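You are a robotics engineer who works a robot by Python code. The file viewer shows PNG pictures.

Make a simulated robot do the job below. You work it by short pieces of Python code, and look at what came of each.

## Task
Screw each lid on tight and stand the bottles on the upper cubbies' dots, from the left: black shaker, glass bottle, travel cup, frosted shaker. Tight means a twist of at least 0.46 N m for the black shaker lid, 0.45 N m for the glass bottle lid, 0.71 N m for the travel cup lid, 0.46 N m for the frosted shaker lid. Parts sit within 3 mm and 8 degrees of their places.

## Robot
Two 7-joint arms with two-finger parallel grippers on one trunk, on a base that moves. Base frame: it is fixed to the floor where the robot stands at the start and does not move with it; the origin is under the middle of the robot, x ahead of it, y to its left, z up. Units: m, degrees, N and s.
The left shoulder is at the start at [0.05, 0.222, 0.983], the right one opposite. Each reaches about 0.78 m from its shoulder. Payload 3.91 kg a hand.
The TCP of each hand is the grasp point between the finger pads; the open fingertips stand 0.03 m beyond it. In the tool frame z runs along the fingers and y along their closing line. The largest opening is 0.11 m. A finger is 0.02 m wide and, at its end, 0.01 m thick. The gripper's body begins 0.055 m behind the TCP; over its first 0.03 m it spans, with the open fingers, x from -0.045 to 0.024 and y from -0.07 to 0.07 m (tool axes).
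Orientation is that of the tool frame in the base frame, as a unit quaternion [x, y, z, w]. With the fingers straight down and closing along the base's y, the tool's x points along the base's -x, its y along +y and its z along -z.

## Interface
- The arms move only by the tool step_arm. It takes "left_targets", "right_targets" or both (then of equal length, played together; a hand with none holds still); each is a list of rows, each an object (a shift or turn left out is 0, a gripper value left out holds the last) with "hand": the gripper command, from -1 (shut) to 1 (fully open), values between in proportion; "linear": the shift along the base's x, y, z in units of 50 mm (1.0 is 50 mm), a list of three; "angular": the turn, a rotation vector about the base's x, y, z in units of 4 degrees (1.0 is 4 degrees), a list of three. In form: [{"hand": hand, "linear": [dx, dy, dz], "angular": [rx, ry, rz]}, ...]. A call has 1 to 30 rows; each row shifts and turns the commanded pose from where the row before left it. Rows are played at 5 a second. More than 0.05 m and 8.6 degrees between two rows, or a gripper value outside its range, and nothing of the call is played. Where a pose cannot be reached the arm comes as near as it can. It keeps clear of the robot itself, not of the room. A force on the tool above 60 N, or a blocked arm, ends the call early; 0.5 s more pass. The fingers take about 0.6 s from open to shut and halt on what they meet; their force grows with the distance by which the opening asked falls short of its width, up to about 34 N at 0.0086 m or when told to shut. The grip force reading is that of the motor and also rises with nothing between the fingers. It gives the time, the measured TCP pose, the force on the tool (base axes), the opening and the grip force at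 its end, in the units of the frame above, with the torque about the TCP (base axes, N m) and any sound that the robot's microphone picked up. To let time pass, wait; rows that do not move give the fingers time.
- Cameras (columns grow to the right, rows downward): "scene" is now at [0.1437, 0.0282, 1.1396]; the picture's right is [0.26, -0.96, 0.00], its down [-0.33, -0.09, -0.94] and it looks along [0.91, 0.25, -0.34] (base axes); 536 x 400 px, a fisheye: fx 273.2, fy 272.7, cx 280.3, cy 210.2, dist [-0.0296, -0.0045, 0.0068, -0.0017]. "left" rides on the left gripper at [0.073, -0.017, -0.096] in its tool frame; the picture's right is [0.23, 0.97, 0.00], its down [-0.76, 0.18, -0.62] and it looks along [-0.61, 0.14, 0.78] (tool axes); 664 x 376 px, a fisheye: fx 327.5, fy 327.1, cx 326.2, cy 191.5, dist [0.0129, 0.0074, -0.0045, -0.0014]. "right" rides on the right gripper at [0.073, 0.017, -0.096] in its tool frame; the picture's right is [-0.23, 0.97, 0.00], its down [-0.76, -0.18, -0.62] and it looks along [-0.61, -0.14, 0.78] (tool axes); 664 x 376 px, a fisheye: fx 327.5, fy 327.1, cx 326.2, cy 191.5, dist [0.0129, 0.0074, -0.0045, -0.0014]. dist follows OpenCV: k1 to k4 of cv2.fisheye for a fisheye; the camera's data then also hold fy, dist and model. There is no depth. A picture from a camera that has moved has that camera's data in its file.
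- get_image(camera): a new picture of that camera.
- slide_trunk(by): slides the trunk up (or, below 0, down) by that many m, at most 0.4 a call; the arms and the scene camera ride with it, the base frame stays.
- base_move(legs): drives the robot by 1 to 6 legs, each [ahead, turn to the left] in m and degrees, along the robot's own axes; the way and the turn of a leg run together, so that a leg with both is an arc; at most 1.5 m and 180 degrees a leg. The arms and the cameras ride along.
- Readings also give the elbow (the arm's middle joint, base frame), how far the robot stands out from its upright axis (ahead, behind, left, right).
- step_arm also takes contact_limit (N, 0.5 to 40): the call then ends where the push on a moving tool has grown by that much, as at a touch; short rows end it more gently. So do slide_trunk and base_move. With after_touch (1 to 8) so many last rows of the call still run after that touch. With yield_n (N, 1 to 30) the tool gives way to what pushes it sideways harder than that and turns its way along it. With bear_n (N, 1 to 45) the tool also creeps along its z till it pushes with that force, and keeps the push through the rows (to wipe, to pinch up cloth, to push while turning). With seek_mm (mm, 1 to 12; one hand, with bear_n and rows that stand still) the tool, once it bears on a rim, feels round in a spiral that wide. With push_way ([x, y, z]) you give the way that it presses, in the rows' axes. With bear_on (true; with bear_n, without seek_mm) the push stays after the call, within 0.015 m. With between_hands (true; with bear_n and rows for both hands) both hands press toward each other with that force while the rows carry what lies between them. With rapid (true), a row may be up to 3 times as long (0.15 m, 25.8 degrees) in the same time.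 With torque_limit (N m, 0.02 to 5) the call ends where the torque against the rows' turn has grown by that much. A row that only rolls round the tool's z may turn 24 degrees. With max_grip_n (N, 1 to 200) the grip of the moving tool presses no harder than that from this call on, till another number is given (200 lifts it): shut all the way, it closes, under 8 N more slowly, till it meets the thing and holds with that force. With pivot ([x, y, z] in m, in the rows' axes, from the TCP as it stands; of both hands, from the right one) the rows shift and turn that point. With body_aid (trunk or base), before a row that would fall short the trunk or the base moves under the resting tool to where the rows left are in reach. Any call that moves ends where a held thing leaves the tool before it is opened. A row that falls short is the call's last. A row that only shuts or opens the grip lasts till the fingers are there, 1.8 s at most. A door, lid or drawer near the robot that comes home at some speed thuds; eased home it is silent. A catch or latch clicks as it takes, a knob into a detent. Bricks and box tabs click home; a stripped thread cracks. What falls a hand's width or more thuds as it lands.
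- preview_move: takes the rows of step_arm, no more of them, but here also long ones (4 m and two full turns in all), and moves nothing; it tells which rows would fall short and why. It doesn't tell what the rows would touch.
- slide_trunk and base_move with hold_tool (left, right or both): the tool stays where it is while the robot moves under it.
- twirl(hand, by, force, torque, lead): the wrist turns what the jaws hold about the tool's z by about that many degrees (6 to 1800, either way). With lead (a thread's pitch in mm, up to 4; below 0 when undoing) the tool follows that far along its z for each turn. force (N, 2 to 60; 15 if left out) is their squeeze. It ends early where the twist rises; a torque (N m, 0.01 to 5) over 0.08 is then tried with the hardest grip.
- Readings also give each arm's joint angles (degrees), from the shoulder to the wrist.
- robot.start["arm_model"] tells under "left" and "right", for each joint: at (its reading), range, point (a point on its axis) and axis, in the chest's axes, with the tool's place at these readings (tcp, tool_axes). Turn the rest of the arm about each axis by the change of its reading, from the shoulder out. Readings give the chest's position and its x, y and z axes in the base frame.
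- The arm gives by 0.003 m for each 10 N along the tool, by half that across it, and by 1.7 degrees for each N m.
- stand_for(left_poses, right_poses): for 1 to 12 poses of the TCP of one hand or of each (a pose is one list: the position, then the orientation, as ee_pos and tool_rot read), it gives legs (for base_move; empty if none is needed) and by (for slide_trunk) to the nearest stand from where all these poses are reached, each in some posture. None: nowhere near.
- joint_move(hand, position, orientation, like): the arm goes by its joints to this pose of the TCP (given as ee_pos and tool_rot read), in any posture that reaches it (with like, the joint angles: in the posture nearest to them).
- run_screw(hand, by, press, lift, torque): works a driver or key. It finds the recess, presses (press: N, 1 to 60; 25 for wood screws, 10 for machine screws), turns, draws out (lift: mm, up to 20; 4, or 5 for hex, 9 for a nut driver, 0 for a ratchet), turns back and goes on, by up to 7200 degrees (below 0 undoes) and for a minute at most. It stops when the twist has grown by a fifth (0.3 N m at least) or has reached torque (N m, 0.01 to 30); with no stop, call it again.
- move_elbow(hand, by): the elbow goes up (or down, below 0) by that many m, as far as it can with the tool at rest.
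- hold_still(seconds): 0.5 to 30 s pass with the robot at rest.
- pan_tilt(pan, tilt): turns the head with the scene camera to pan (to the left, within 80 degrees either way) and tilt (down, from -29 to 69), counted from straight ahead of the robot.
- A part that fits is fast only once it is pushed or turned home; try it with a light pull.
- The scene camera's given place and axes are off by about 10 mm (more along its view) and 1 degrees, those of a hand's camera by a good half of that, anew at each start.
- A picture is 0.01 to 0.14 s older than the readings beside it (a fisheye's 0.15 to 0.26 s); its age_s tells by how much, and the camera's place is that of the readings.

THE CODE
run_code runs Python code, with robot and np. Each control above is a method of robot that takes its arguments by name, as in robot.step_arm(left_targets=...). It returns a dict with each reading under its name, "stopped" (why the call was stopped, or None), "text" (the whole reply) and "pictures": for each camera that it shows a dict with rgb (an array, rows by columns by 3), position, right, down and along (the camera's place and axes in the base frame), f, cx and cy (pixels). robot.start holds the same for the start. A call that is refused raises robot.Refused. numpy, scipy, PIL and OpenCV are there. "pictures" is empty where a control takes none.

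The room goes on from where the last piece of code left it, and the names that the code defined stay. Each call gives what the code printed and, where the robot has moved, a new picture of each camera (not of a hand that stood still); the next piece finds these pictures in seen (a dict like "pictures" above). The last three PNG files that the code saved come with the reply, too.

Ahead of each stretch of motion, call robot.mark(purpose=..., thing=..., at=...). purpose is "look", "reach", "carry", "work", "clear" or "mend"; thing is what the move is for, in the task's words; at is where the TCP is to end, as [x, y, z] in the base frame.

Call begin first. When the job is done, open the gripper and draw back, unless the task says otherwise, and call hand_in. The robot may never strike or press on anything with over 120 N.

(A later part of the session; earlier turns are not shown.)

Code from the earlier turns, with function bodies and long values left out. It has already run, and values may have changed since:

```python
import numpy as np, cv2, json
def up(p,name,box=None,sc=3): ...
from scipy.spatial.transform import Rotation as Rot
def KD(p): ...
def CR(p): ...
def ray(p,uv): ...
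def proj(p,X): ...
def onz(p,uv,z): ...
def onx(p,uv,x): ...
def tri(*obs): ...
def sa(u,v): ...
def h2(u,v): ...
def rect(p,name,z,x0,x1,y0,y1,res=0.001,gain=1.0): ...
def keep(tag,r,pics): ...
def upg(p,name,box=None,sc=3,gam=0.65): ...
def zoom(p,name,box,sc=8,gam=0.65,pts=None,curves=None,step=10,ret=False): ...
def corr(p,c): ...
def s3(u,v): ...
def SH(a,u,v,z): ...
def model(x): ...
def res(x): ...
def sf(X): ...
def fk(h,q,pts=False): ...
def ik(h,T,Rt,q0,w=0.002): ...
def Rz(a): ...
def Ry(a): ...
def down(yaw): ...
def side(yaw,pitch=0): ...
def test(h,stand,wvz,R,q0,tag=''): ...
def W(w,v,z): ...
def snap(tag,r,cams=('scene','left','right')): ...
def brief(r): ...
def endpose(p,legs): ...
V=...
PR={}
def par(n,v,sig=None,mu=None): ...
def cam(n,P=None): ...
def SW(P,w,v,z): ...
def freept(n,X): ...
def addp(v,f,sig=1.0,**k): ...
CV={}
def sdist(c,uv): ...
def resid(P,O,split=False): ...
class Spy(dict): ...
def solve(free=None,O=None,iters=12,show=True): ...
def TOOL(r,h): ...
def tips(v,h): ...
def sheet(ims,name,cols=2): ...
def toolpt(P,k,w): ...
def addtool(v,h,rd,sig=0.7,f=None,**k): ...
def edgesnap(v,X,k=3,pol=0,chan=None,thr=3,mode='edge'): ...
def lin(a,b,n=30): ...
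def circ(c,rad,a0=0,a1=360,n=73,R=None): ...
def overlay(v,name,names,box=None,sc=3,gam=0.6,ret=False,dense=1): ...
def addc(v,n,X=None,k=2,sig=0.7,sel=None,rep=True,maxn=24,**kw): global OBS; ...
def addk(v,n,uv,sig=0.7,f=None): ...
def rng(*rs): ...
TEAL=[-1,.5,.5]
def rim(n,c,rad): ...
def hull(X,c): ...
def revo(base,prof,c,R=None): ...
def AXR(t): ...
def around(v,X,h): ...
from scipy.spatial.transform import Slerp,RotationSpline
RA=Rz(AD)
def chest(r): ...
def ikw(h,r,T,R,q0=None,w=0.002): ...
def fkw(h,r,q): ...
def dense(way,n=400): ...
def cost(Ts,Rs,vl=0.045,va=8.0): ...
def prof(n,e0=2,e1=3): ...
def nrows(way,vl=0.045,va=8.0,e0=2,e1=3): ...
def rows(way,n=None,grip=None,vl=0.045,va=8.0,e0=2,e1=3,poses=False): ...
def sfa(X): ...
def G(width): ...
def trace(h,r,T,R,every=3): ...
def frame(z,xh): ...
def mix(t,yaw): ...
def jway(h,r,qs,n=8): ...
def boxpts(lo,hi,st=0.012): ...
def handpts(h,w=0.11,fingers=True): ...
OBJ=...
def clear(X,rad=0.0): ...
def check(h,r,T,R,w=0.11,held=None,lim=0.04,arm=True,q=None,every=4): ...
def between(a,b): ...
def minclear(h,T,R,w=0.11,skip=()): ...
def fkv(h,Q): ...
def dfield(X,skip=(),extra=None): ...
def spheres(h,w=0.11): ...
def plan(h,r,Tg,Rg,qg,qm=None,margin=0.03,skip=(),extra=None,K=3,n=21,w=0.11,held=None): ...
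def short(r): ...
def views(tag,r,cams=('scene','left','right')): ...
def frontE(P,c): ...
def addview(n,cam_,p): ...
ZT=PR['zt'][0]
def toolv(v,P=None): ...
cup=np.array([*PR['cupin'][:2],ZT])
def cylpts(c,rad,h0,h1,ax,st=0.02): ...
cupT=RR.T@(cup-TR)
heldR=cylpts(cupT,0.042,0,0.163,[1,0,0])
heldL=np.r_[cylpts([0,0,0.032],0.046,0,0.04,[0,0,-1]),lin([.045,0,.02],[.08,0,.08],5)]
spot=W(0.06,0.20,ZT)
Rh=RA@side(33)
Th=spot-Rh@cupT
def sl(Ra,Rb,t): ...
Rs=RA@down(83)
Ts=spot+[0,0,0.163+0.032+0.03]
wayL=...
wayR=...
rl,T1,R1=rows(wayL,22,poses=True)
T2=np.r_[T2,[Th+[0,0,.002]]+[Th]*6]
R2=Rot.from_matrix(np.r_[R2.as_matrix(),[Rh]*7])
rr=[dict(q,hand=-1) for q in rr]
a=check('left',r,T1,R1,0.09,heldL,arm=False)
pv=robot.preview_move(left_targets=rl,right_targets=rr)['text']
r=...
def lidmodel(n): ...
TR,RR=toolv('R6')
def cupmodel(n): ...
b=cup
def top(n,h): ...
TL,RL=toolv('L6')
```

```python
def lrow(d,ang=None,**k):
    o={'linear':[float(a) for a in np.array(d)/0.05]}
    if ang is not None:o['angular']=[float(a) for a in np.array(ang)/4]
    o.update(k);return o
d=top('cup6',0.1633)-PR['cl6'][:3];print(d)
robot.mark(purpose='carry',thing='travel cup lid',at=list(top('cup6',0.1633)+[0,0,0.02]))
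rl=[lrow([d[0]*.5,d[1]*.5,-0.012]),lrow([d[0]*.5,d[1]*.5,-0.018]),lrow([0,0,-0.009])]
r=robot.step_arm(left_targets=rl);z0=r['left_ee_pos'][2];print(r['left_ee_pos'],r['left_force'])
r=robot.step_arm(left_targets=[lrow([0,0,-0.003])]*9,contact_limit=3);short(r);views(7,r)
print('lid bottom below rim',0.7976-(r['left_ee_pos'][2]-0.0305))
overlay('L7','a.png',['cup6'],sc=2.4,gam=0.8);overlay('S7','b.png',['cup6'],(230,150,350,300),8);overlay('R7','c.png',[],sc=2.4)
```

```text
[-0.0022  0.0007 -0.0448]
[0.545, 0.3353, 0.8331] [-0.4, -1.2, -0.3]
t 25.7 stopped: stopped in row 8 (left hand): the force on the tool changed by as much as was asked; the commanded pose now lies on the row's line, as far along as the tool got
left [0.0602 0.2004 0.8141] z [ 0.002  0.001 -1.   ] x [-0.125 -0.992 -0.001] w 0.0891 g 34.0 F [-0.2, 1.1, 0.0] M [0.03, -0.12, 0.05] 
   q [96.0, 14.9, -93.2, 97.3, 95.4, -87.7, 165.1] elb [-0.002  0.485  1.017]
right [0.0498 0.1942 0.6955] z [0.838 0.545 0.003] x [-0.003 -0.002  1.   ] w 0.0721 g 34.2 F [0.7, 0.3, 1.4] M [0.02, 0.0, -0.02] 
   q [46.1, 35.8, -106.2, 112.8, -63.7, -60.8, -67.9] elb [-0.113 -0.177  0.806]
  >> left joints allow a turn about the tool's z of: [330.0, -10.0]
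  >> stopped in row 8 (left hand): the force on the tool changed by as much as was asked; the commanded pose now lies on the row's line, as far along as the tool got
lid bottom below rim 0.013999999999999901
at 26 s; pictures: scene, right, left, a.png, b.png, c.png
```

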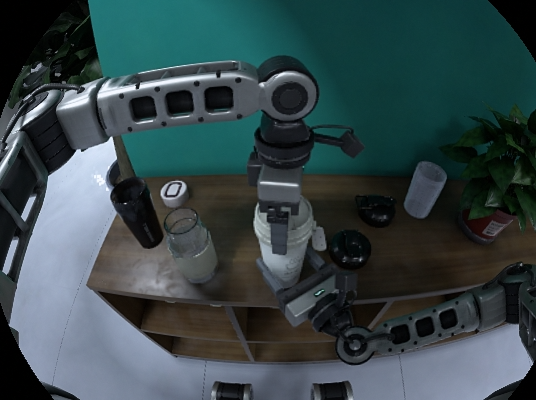

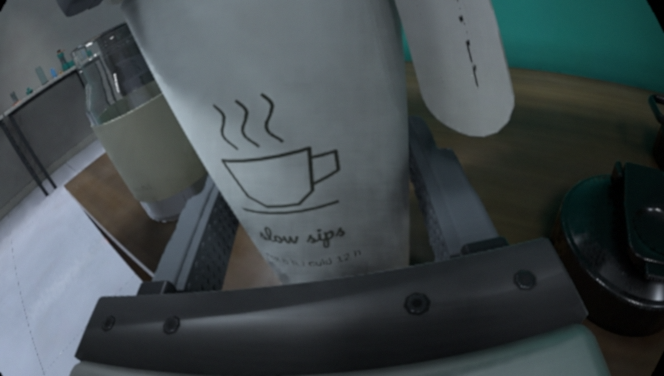

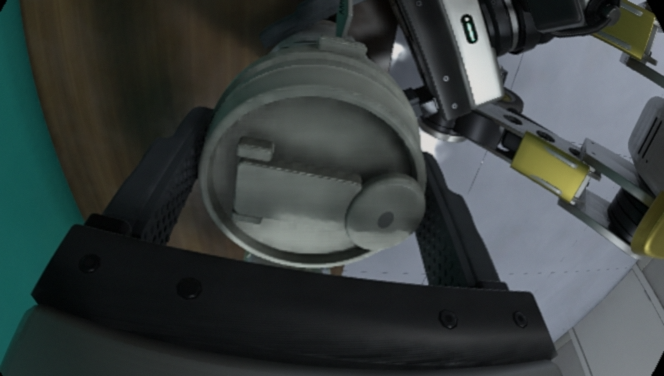

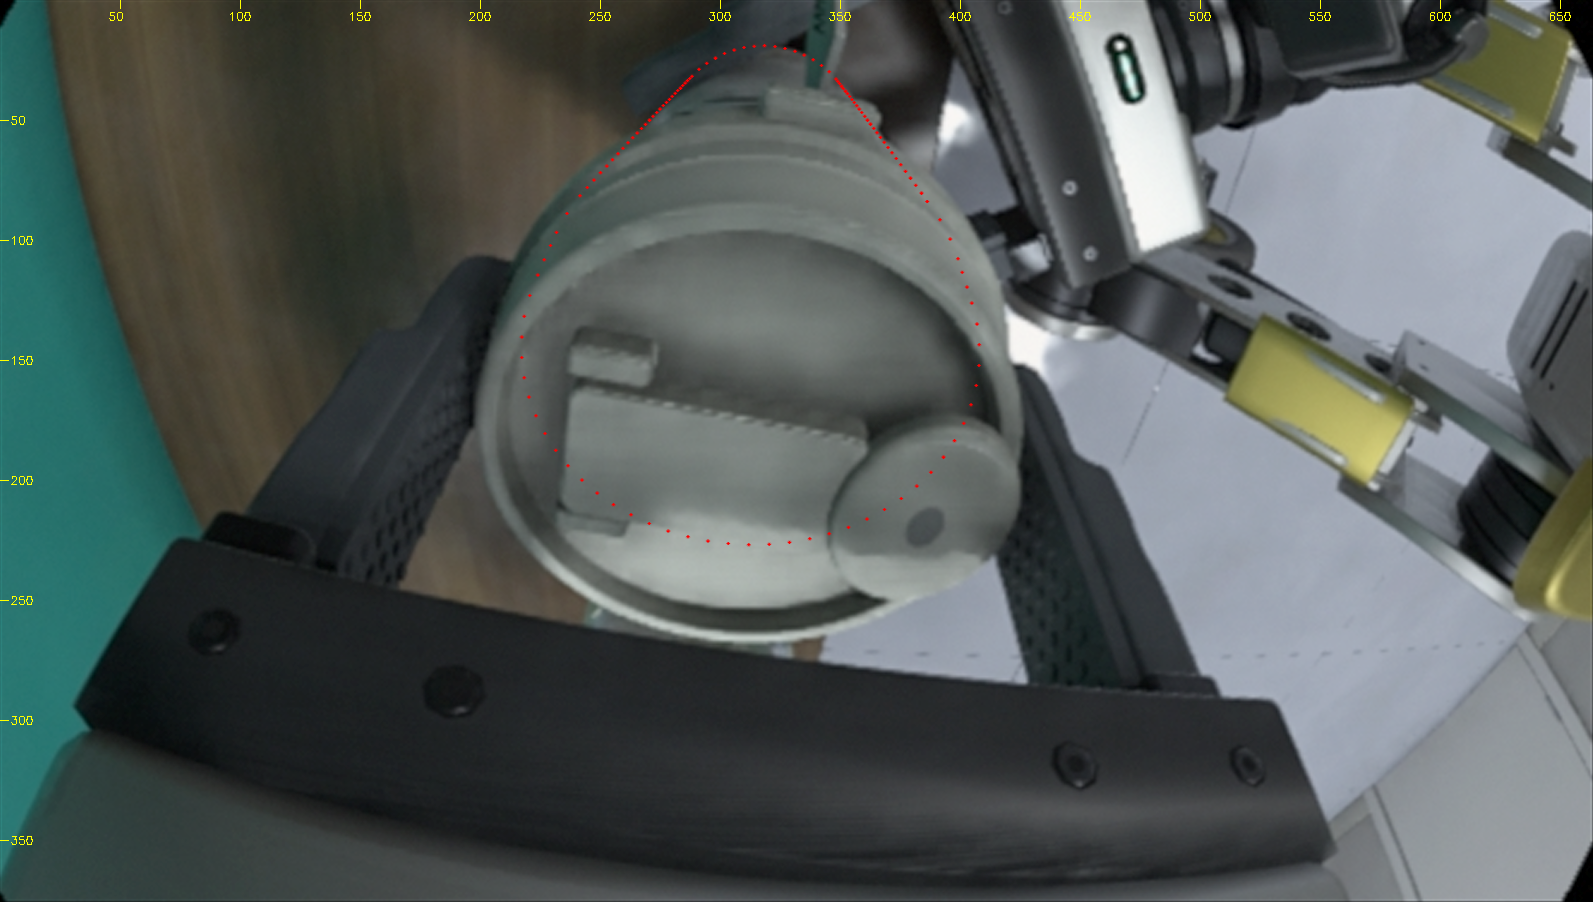

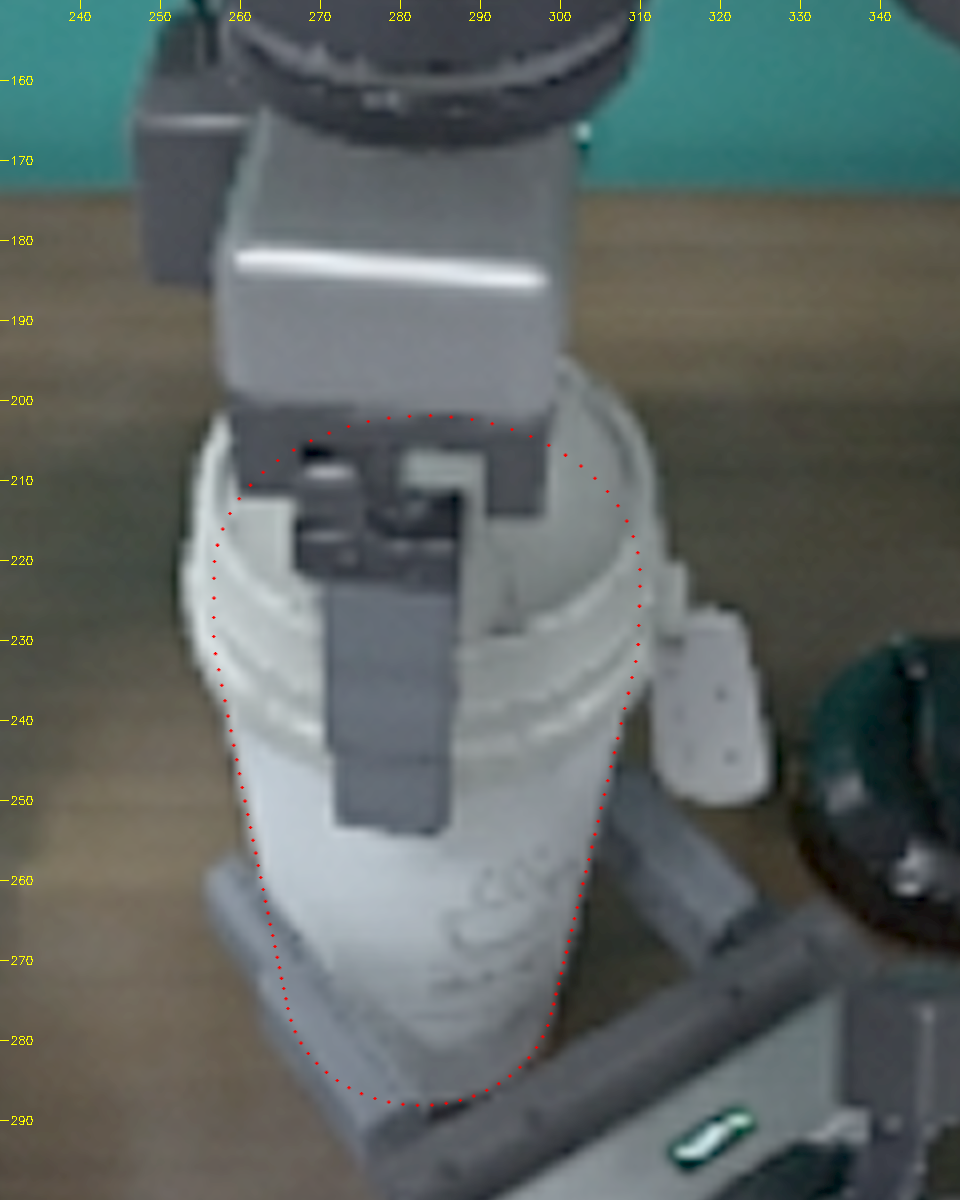

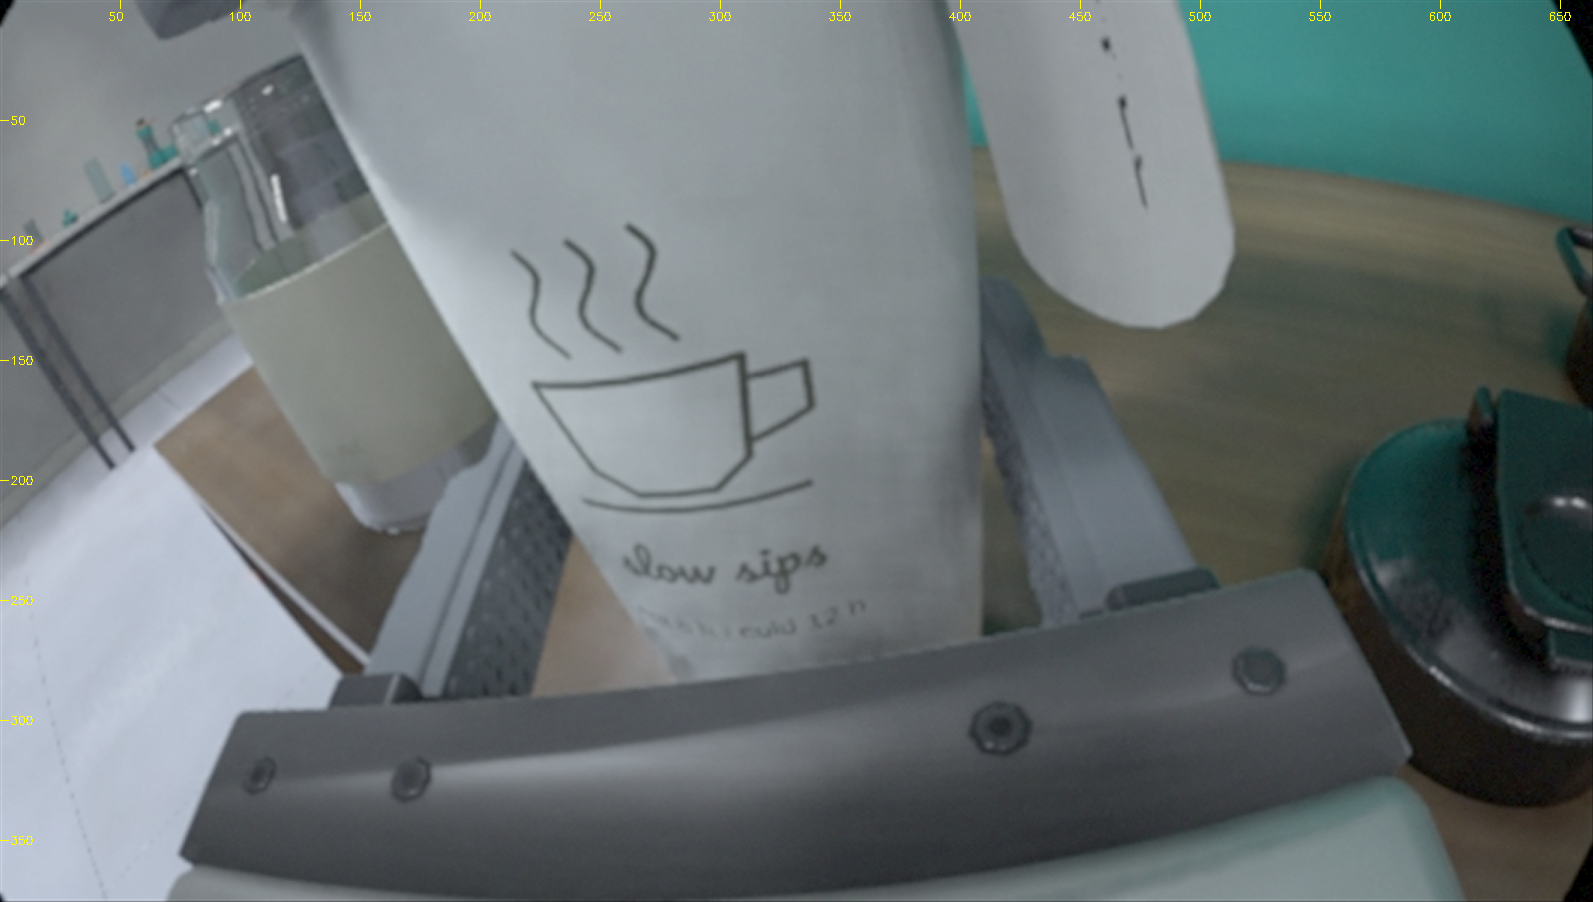

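```python
def yawof(r,h): R=TOOL(r,h)[1];x_=RA.T@R[:,0];return np.degrees(np.arctan2(x_[1],x_[0]))
def twist(h,steps,**k):
    global r
    z=TOOL(r,h)[1][:,2];y0=yawof(r,h);z0=r[h+'_ee_pos'][2]
    r=robot.step_arm(**{h+'_targets':[{'angular':[float(a) for a in z*d/4]} for d in steps]},**k)
    short(r);print('turned',(y0-yawof(r,h)+10)%360-10,'dz',r[h+'_ee_pos'][2]-z0)
robot.mark(purpose='work',thing='travel cup lid',at=list(r['left_ee_pos']))
twist('left',[4,8]+[12]*25+[6],bear_n=4,torque_limit=0.3);views(8,r)
```

```text
t 30.8 stopped: stopped in row 24 (left hand): the torque grew by the amount asked; the commanded pose is now the measured one
left [0.058  0.2009 0.8114] z [-0.002  0.002 -1.   ] x [ 0.982  0.187 -0.002] w 0.0891 g 33.9 F [-0.4, 1.0, 1.1] M [0.05, 0.03, -0.69] 
   q [88.3, 14.8, -85.0, 97.3, 89.1, -94.8, -86.9] elb [0.002 0.483 0.978]
right [0.0491 0.1939 0.6969] z [0.828 0.56  0.002] x [-0.001 -0.002  1.   ] w 0.0721 g 33.5 F [-1.4, -0.4, -0.2] M [0.02, 0.02, 0.7] 
   q [46.4, 36.2, -106.5, 112.8, -64.2, -59.8, -67.1] elb [-0.113 -0.179  0.807]
  >> left joints allow a turn about the tool's z of: [80.0, -260.0]
  >> stopped in row 24 (left hand): the torque grew by the amount asked; the commanded pose is now the measured one
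turned 252.03633212752294 dz -0.0027000000000000357
at 31 s; pictures: scene, right, left
```

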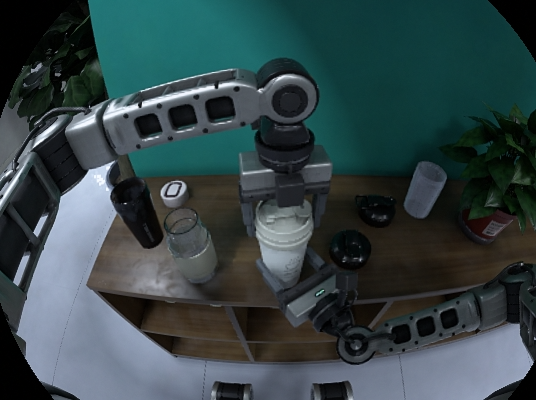

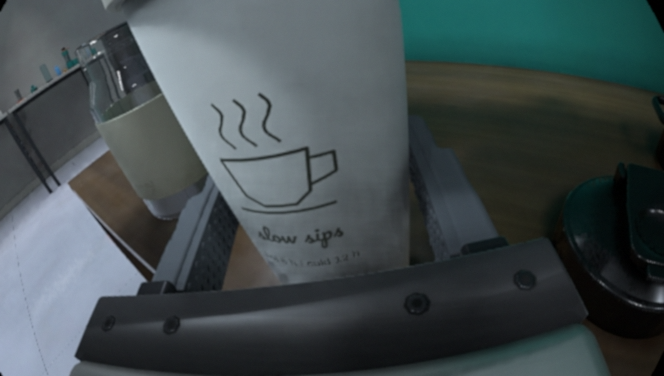

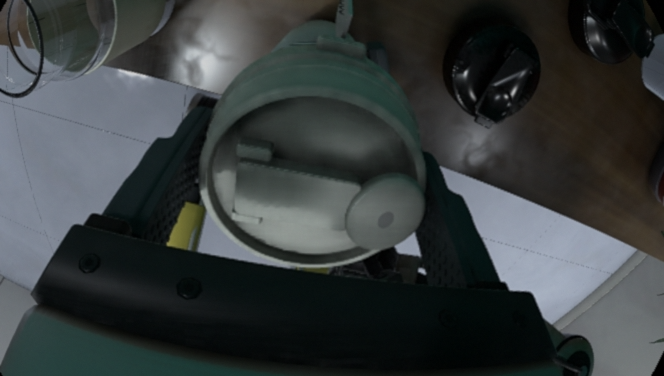

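```python
twist('left',[2,2,1.5,1])
```

```text
t 31.8 stopped: None
left [0.061  0.2021 0.8097] z [ 0.  0. -1.] x [0.992 0.126 0.   ] w 0.0891 g 33.5 F [-0.1, -1.0, 0.2] M [-0.04, 0.02, 0.71] 
   q [88.2, 14.8, -84.9, 97.1, 89.0, -94.8, -90.5] elb [0.003 0.483 0.975]
right [0.0501 0.1946 0.697 ] z [0.852 0.523 0.004] x [-0.004 -0.001  1.   ] w 0.0721 g 33.5 F [-1.3, 1.7, 0.3] M [-0.04, 0.0, -0.64] 
   q [45.4, 35.1, -105.8, 112.7, -62.9, -62.4, -69.1] elb [-0.111 -0.174  0.801]
  >> left joints allow a turn about the tool's z of: [80.0, -260.0]
turned 3.5056558275747776 dz -0.0017000000000000348
at 32 s; pictures: scene, right, left
```

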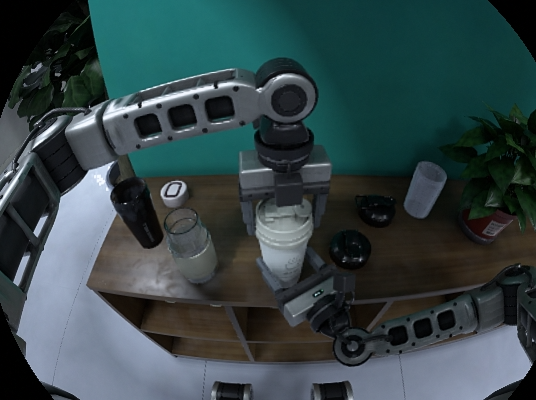

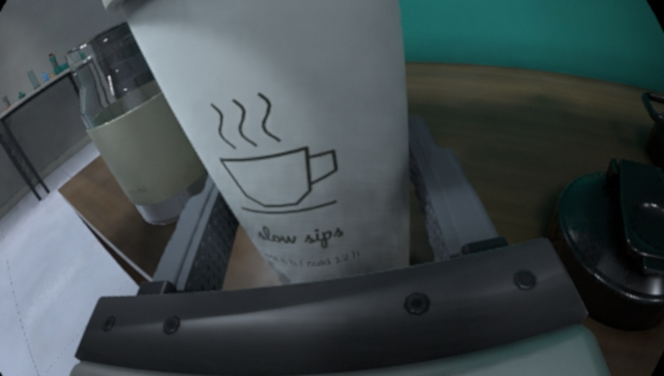

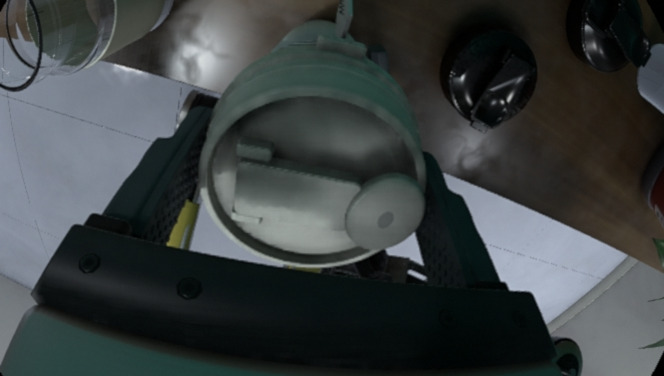

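```python
twist('left',[0.8,0.6,0,0])
```

```text
t 32.7 stopped: None
left [0.0614 0.2021 0.8097] z [-0.004 -0.002 -1.   ] x [ 0.995  0.098 -0.004] w 0.0891 g 34.2 F [-0.1, -0.4, 0.4] M [0.03, 0.01, 0.78] 
   q [88.2, 14.8, -84.8, 97.0, 89.0, -94.9, -92.3] elb [0.001 0.482 0.976]
right [0.05   0.1946 0.697 ] z [0.852 0.523 0.004] x [-0.004 -0.001  1.   ] w 0.0725 g 33.7 F [-0.7, 2.4, 0.1] M [-0.01, -0.02, -0.73] 
   q [45.4, 35.1, -105.8, 112.7, -62.9, -62.5, -69.1] elb [-0.111 -0.174  0.801]
  >> left joints allow a turn about the tool's z of: [70.0, -270.0]
turned 1.6200804347749056 dz 0.0
at 33 s; pictures: scene
```

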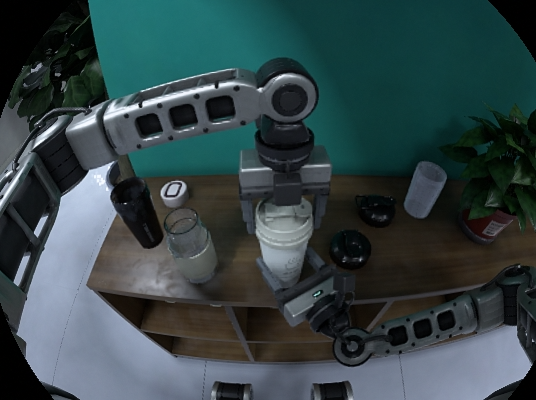

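```python
twist('left',[1.5,1.5,1,0,0]);views(9,r)
sheet([zoom(V[v][1],None,(180,80,380,280),3,0.8,ret=True) for v in('R7','R8','R9')]+[zoom(V[v][1],None,(220,20,420,220),3,0.6,ret=True) for v in('L7','L8','L9')],'a.png',3)
```

```text
t 33.8 stopped: None
left [0.061  0.2021 0.8096] z [-0.004  0.    -1.   ] x [ 1.     0.023 -0.004] w 0.0891 g 33.6 F [0.0, -2.2, 0.0] M [0.0, 0.04, 0.94] 
   q [88.1, 14.8, -84.8, 97.1, 88.9, -94.9, -96.4] elb [0.002 0.483 0.975]
right [0.05   0.1947 0.6969] z [0.856 0.518 0.001] x [-0.001 -0.     1.   ] w 0.0725 g 34.0 F [-0.5, 1.6, 0.2] M [-0.03, 0.01, -0.89] 
   q [45.2, 34.9, -105.7, 112.7, -62.8, -62.8, -69.3] elb [-0.116 -0.172  0.801]
  >> left joints allow a turn about the tool's z of: [70.0, -270.0]
turned 4.295043492294692 dz -9.999999999998899e-05
at 34 s; pictures: scene, left, a.png
```

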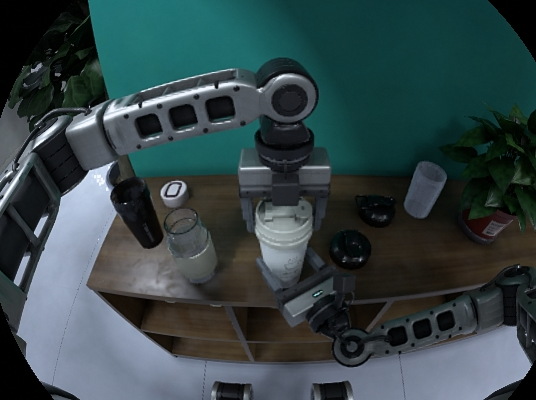

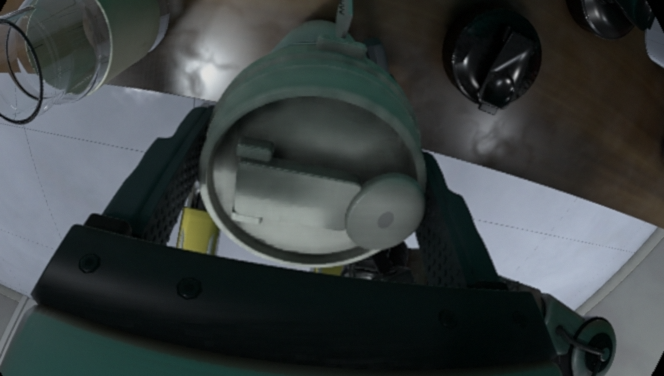

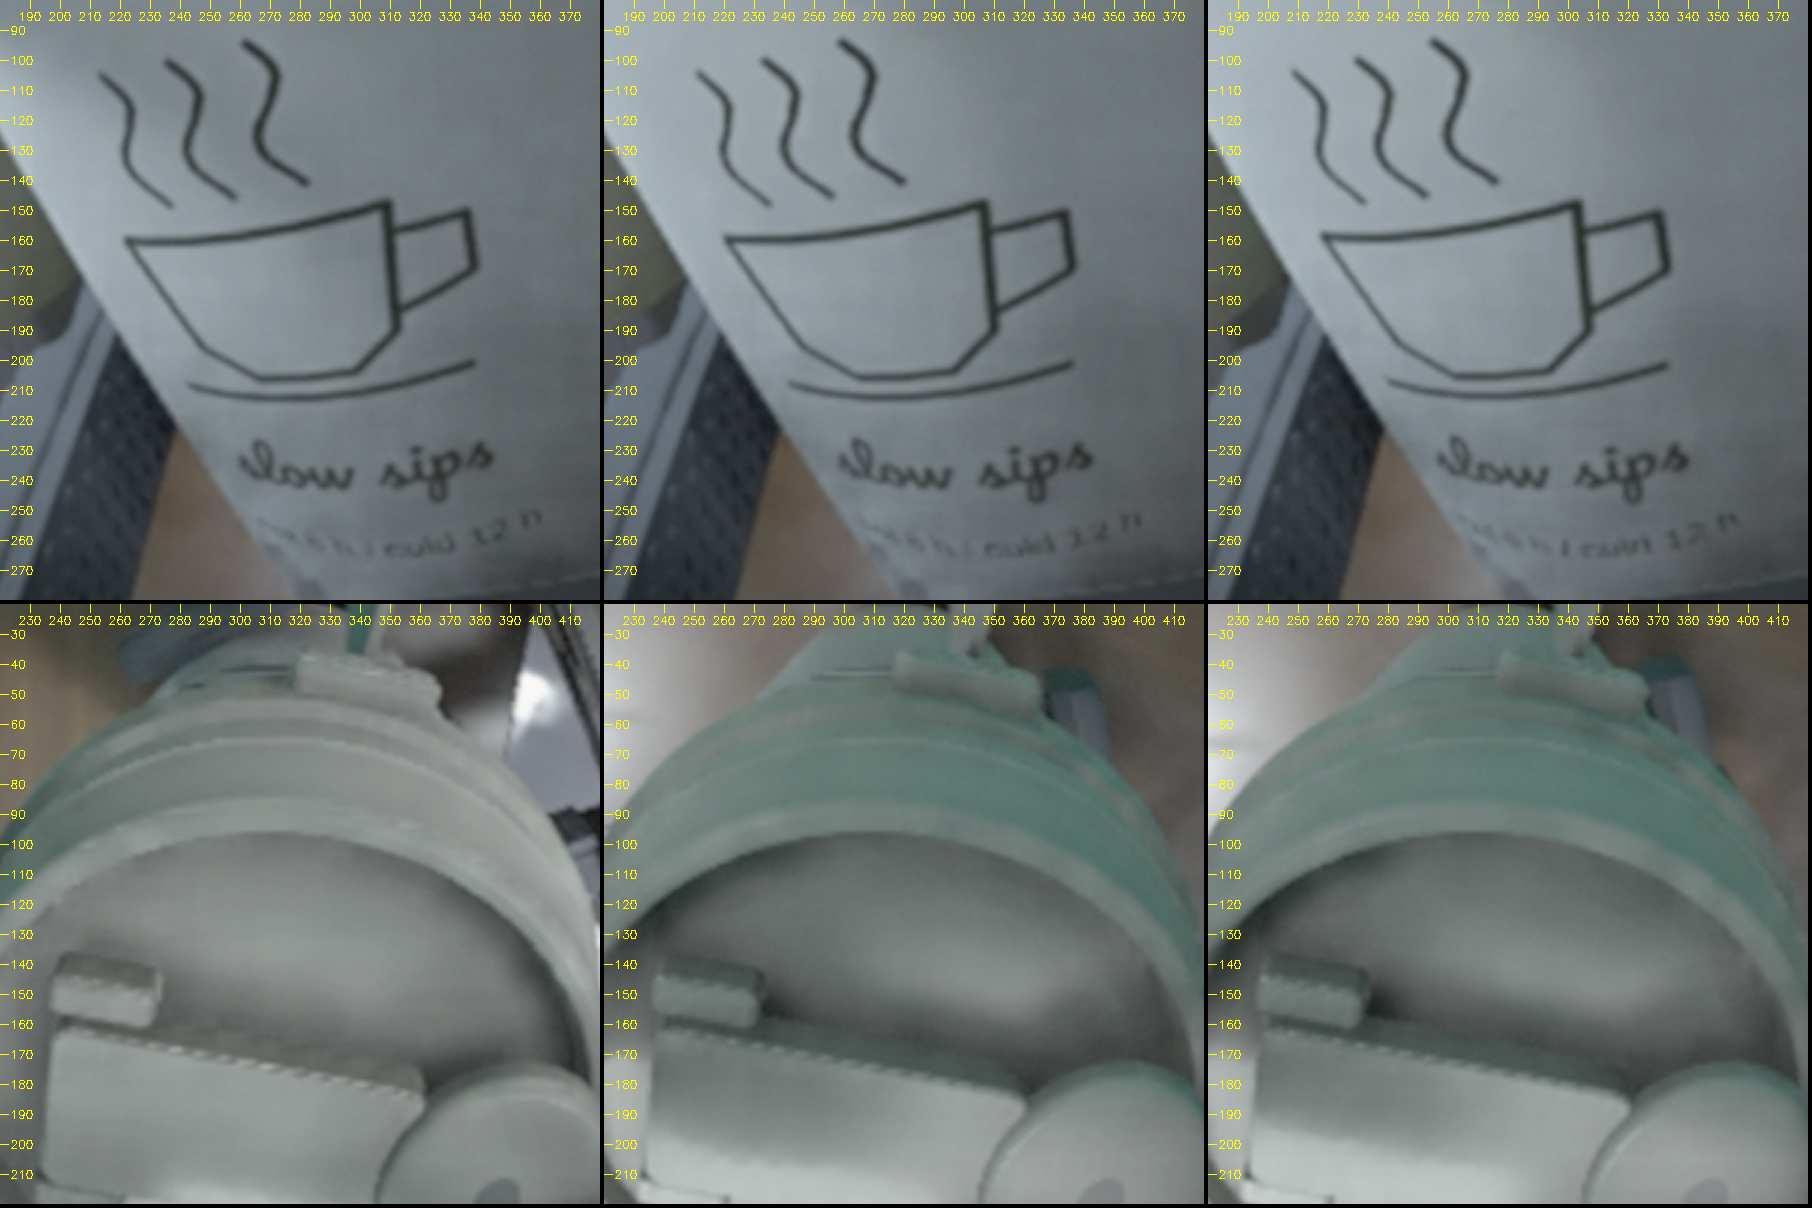

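```python
zoom(V['L6'][1],'a.png',(380,0,664,260),4.5,0.6)
X,e=tri((cam('S6'),(333,397)),(cam('L6'),(437,103)));print('knee',sfa(X),e)
print('chest',sfa(r['chest position']))
# dots: use the dark green ring
par('rg',0.0455,0.005)
for i,v in zip('1234',(0.548,0.40,0.22,0.07)):
    PR['dot'+i]=SW(PR,0.155,v,0)[:2];CV['ring'+i]=lambda P,c,i=i:circ([*P['dot'+i],P['zd'][0]],P['rg'][0])
par('zd',0.36,0.004)
RED=[1,0,0]
for it in range(3):
    for i in '134':
        addc('S1','ring'+i,k=2,mode='edge',pol=1,chan=RED,sig=0.6,X=circ([*PR['dot'+i],PR['zd'][0]],PR['rg'][0]-0.002))
    solve(free=['dot1','dot3','dot4','rg'],show=it==2)
for i in '134': print(sfa([*PR['dot'+i],0]))
overlay('S1','b.png',['ring1','ring2','ring3','ring4'],(150,180,330,250),9)
```

```text
knee [-0.1258  0.1841  0.6761] [array([-38.2, -36. ]), array([ 71.7, -34.8])]
chest [-0.3398  0.2032  0.9848]
rms 0.63 72
rms 0.39 72
dot1 [0.5576 0.6967] +- [0.8 0.9]
dot3 [0.6326 0.3763] +- [0.7 0.7]
dot4 [0.6675 0.2307] +- [0.7 0.7]
rg [0.0402] +- [0.3]
rms 0.39 72
[0.1548 0.5489 0.    ]
[0.1538 0.2199 0.    ]
[0.154  0.0701 0.    ]
at 34 s; pictures: a.png, b.png
```

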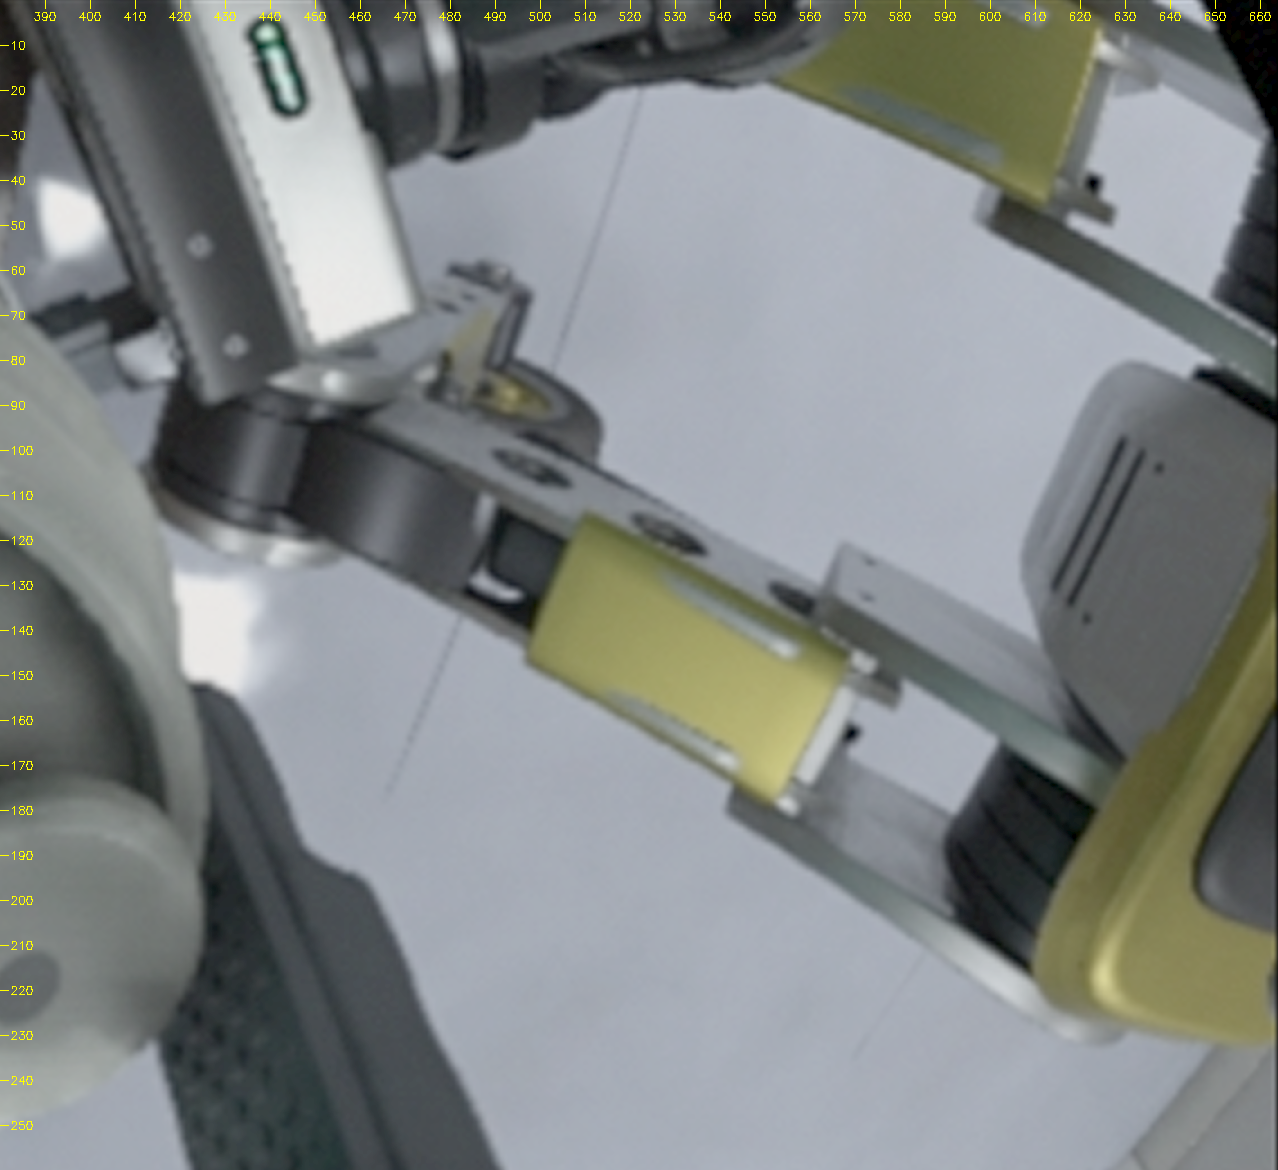

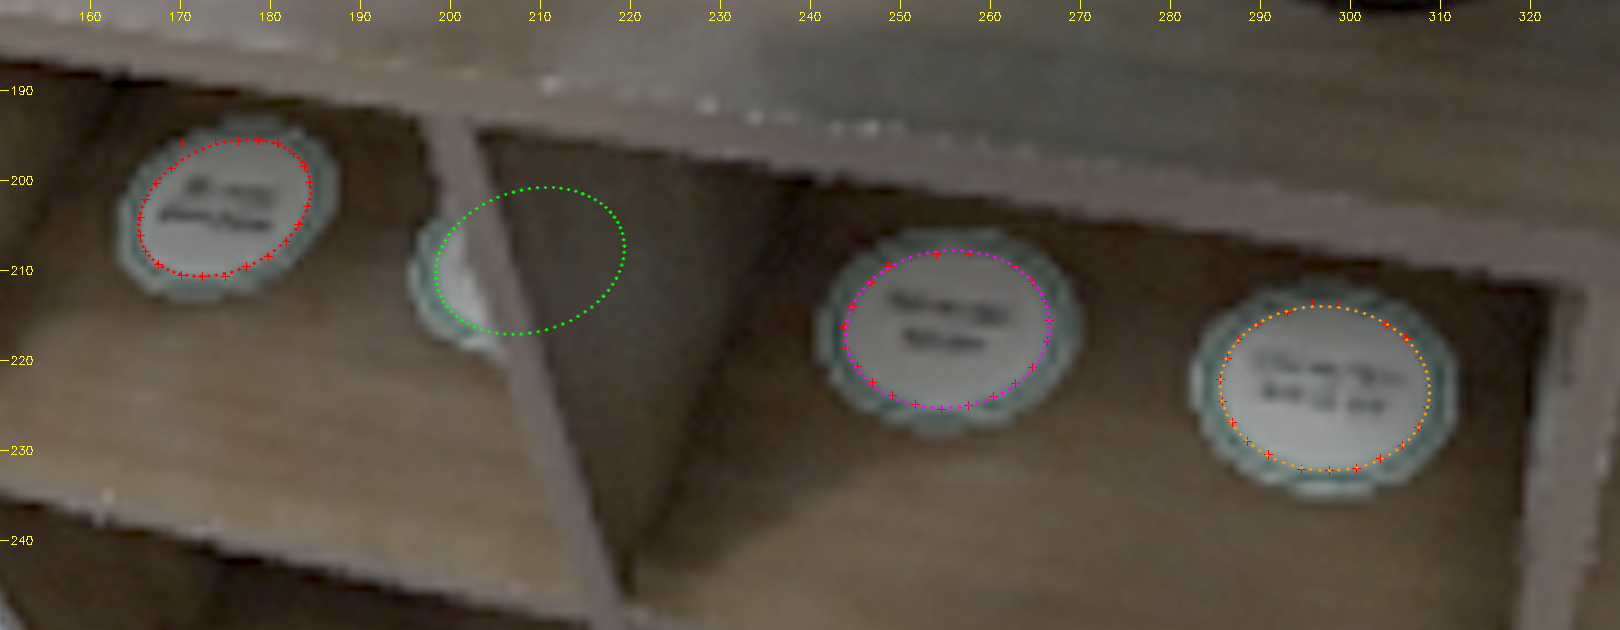

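```python
X,e=tri((cam('S6'),(232,399)),(cam('L6'),(440,100)));print('knee',sfa(X),e);kv=sfa(X)[1]
def onv(v,uv,vv):
    c=cam(v);o=sfa(c['position']);d=ray(c,uv)@RA;return o+d*(vv-o[1])/d[1]
print('hip',onv('L6',(630,200),kv),'thigh top',onv('L6',(530,140),kv),'wheel',sfa(onz(cam('L6'),(495,92),0.08)))
st=(0.53,0.2,0.76)
for yaw in(0,10,20):
    for wv in (0.154,-0.06):
        Rr=side(yaw);T=np.array([0.154,0.22,0.36+0.063+0.012])-Rr[:,2]*(0.012+0.154-wv)
        test('right',st,T,Rr,r['right_joint angles'],'%d %.2f'%(yaw,wv))
```

```text
knee [-0.1757  0.3257  0.4136] [array([-1.5, -0.7]), array([ 1.1, -1.8])]
hip [-0.4721  0.3257  0.675 ] thigh top [-0.3148  0.3257  0.5311] wheel [-0.4925  0.3914  0.08  ]
0 0.15 right [ 53. -20. -92.   8. -56. -45. -42.] err 4.9 elbow [-0.26  0.1   0.6 ]
0 -0.06 right [ 37.  10. -94.  85. -54. -84. -76.] err 0.0 elbow [-0.3  -0.05  0.52]
10 0.15 right [  56.   -9. -103.   24.  -52.  -43.  -38.] err 0.0 elbow [-0.24  0.05  0.59]
10 -0.06 right [ 42.  22. -99.  94. -55. -75. -70.] err 0.0 elbow [-0.29 -0.12  0.55]
20 0.15 right [  58.   -4. -105.   29.  -65.  -38.  -26.] err 0.0 elbow [-0.23  0.02  0.6 ]
20 -0.06 right [  47.   33. -103.   97.  -60.  -64.  -60.] err 0.0 elbow [-0.29 -0.17  0.58]
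at 34 s; pictures: none, as the robot has not moved
```

```python
TL,RL=TOOL(r,'left');TR,RR=toolv('R9')
robot.mark(purpose='clear',thing='travel cup lid',at=list(W(0.05,0.36,0.93)))
r=robot.step_arm(left_targets=[{'hand':1}])
Rp=RA@down(0);Tp=W(0.04,0.36,0.93)
way=[(TL,RL),(TL+[0,0,.06],RL),(W(.055,.25,.905),Rz(50)@RL),(W(.045,.32,.925),Rz(120)@RL),(Tp,Rp)]
rl,T1,R1=rows(way,poses=True,va=8.4);n=len(rl);print(n)
TR,RR=TOOL(r,'right');Ri=RA@side(12)
Tb=W(0.04,0.172,ZT+0.02)-Ri@cupT
rr0,T2,R2=rows([(TR,RR),(TR+[0,0,.014],RR),(Tb,Ri)],9,poses=True)
rr=[{}]*(n-9)+rr0
check('left',r,T1,R1,every=8)
pv=robot.preview_move(left_targets=rl,right_targets=rr)['text'];print(pv)
if 'every row' in pv and n<=30:
    r=robot.step_arm(left_targets=rl,right_targets=[dict(q,hand=-1) for q in rr]);short(r);views(10,r)
    overlay('L10','a.png',[],sc=2.4);overlay('S10','b.png',[],(170,130,450,330),5)
```

```text
26
0 [0.061 0.202 0.81 ] [ 88.  15. -85.  97.  89. -95. -96.] e0 elb [0.   0.48 0.98]
8 [0.056 0.245 0.903] [  99.   22.  -80.  101.  101. -102.  -53.] e0 elb [-0.01  0.52  1.03]
16 [0.046 0.311 0.923] [ 101.   34.  -78.  108.  105. -104.    8.] e0 elb [-0.04  0.58  1.04]
24 [0.04  0.357 0.93 ] [ 102.   43.  -77.  111.  106. -106.   66.] e0 elb [-0.06  0.61  1.04]
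26 [0.04 0.36 0.93] [ 102.   43.  -77.  112.  106. -106.   72.] e0 elb [-0.07  0.62  1.04]
left {}
every row is in reach
t 40.1 stopped: None
left [0.0377 0.3587 0.9311] z [-0.002 -0.004 -1.   ] x [-1.     0.015  0.002] w 0.1099 g 0.1 F [0.0, -0.2, 0.5] M [-0.01, 0.03, -0.02] 
   q [109.0, 43.9, -86.1, 111.6, 109.6, -100.4, 69.1] elb [-0.077  0.62   1.064]
right [0.0285 0.1697 0.7169] z [ 0.98   0.2   -0.002] x [0.001 0.001 1.   ] w 0.0725 g 33.3 F [0.5, -0.3, -2.9] M [0.0, 0.04, 0.0] 
   q [36.5, 30.4, -100.6, 118.1, -59.7, -84.8, -83.0] elb [-0.134 -0.153  0.768]
  >> left joints allow a turn about the tool's z of: [240.0, -110.0]
  >> right joints allow a turn about the tool's z of: [270.0, -120.0]
at 40 s; pictures: scene, right, left, a.png, b.png
```

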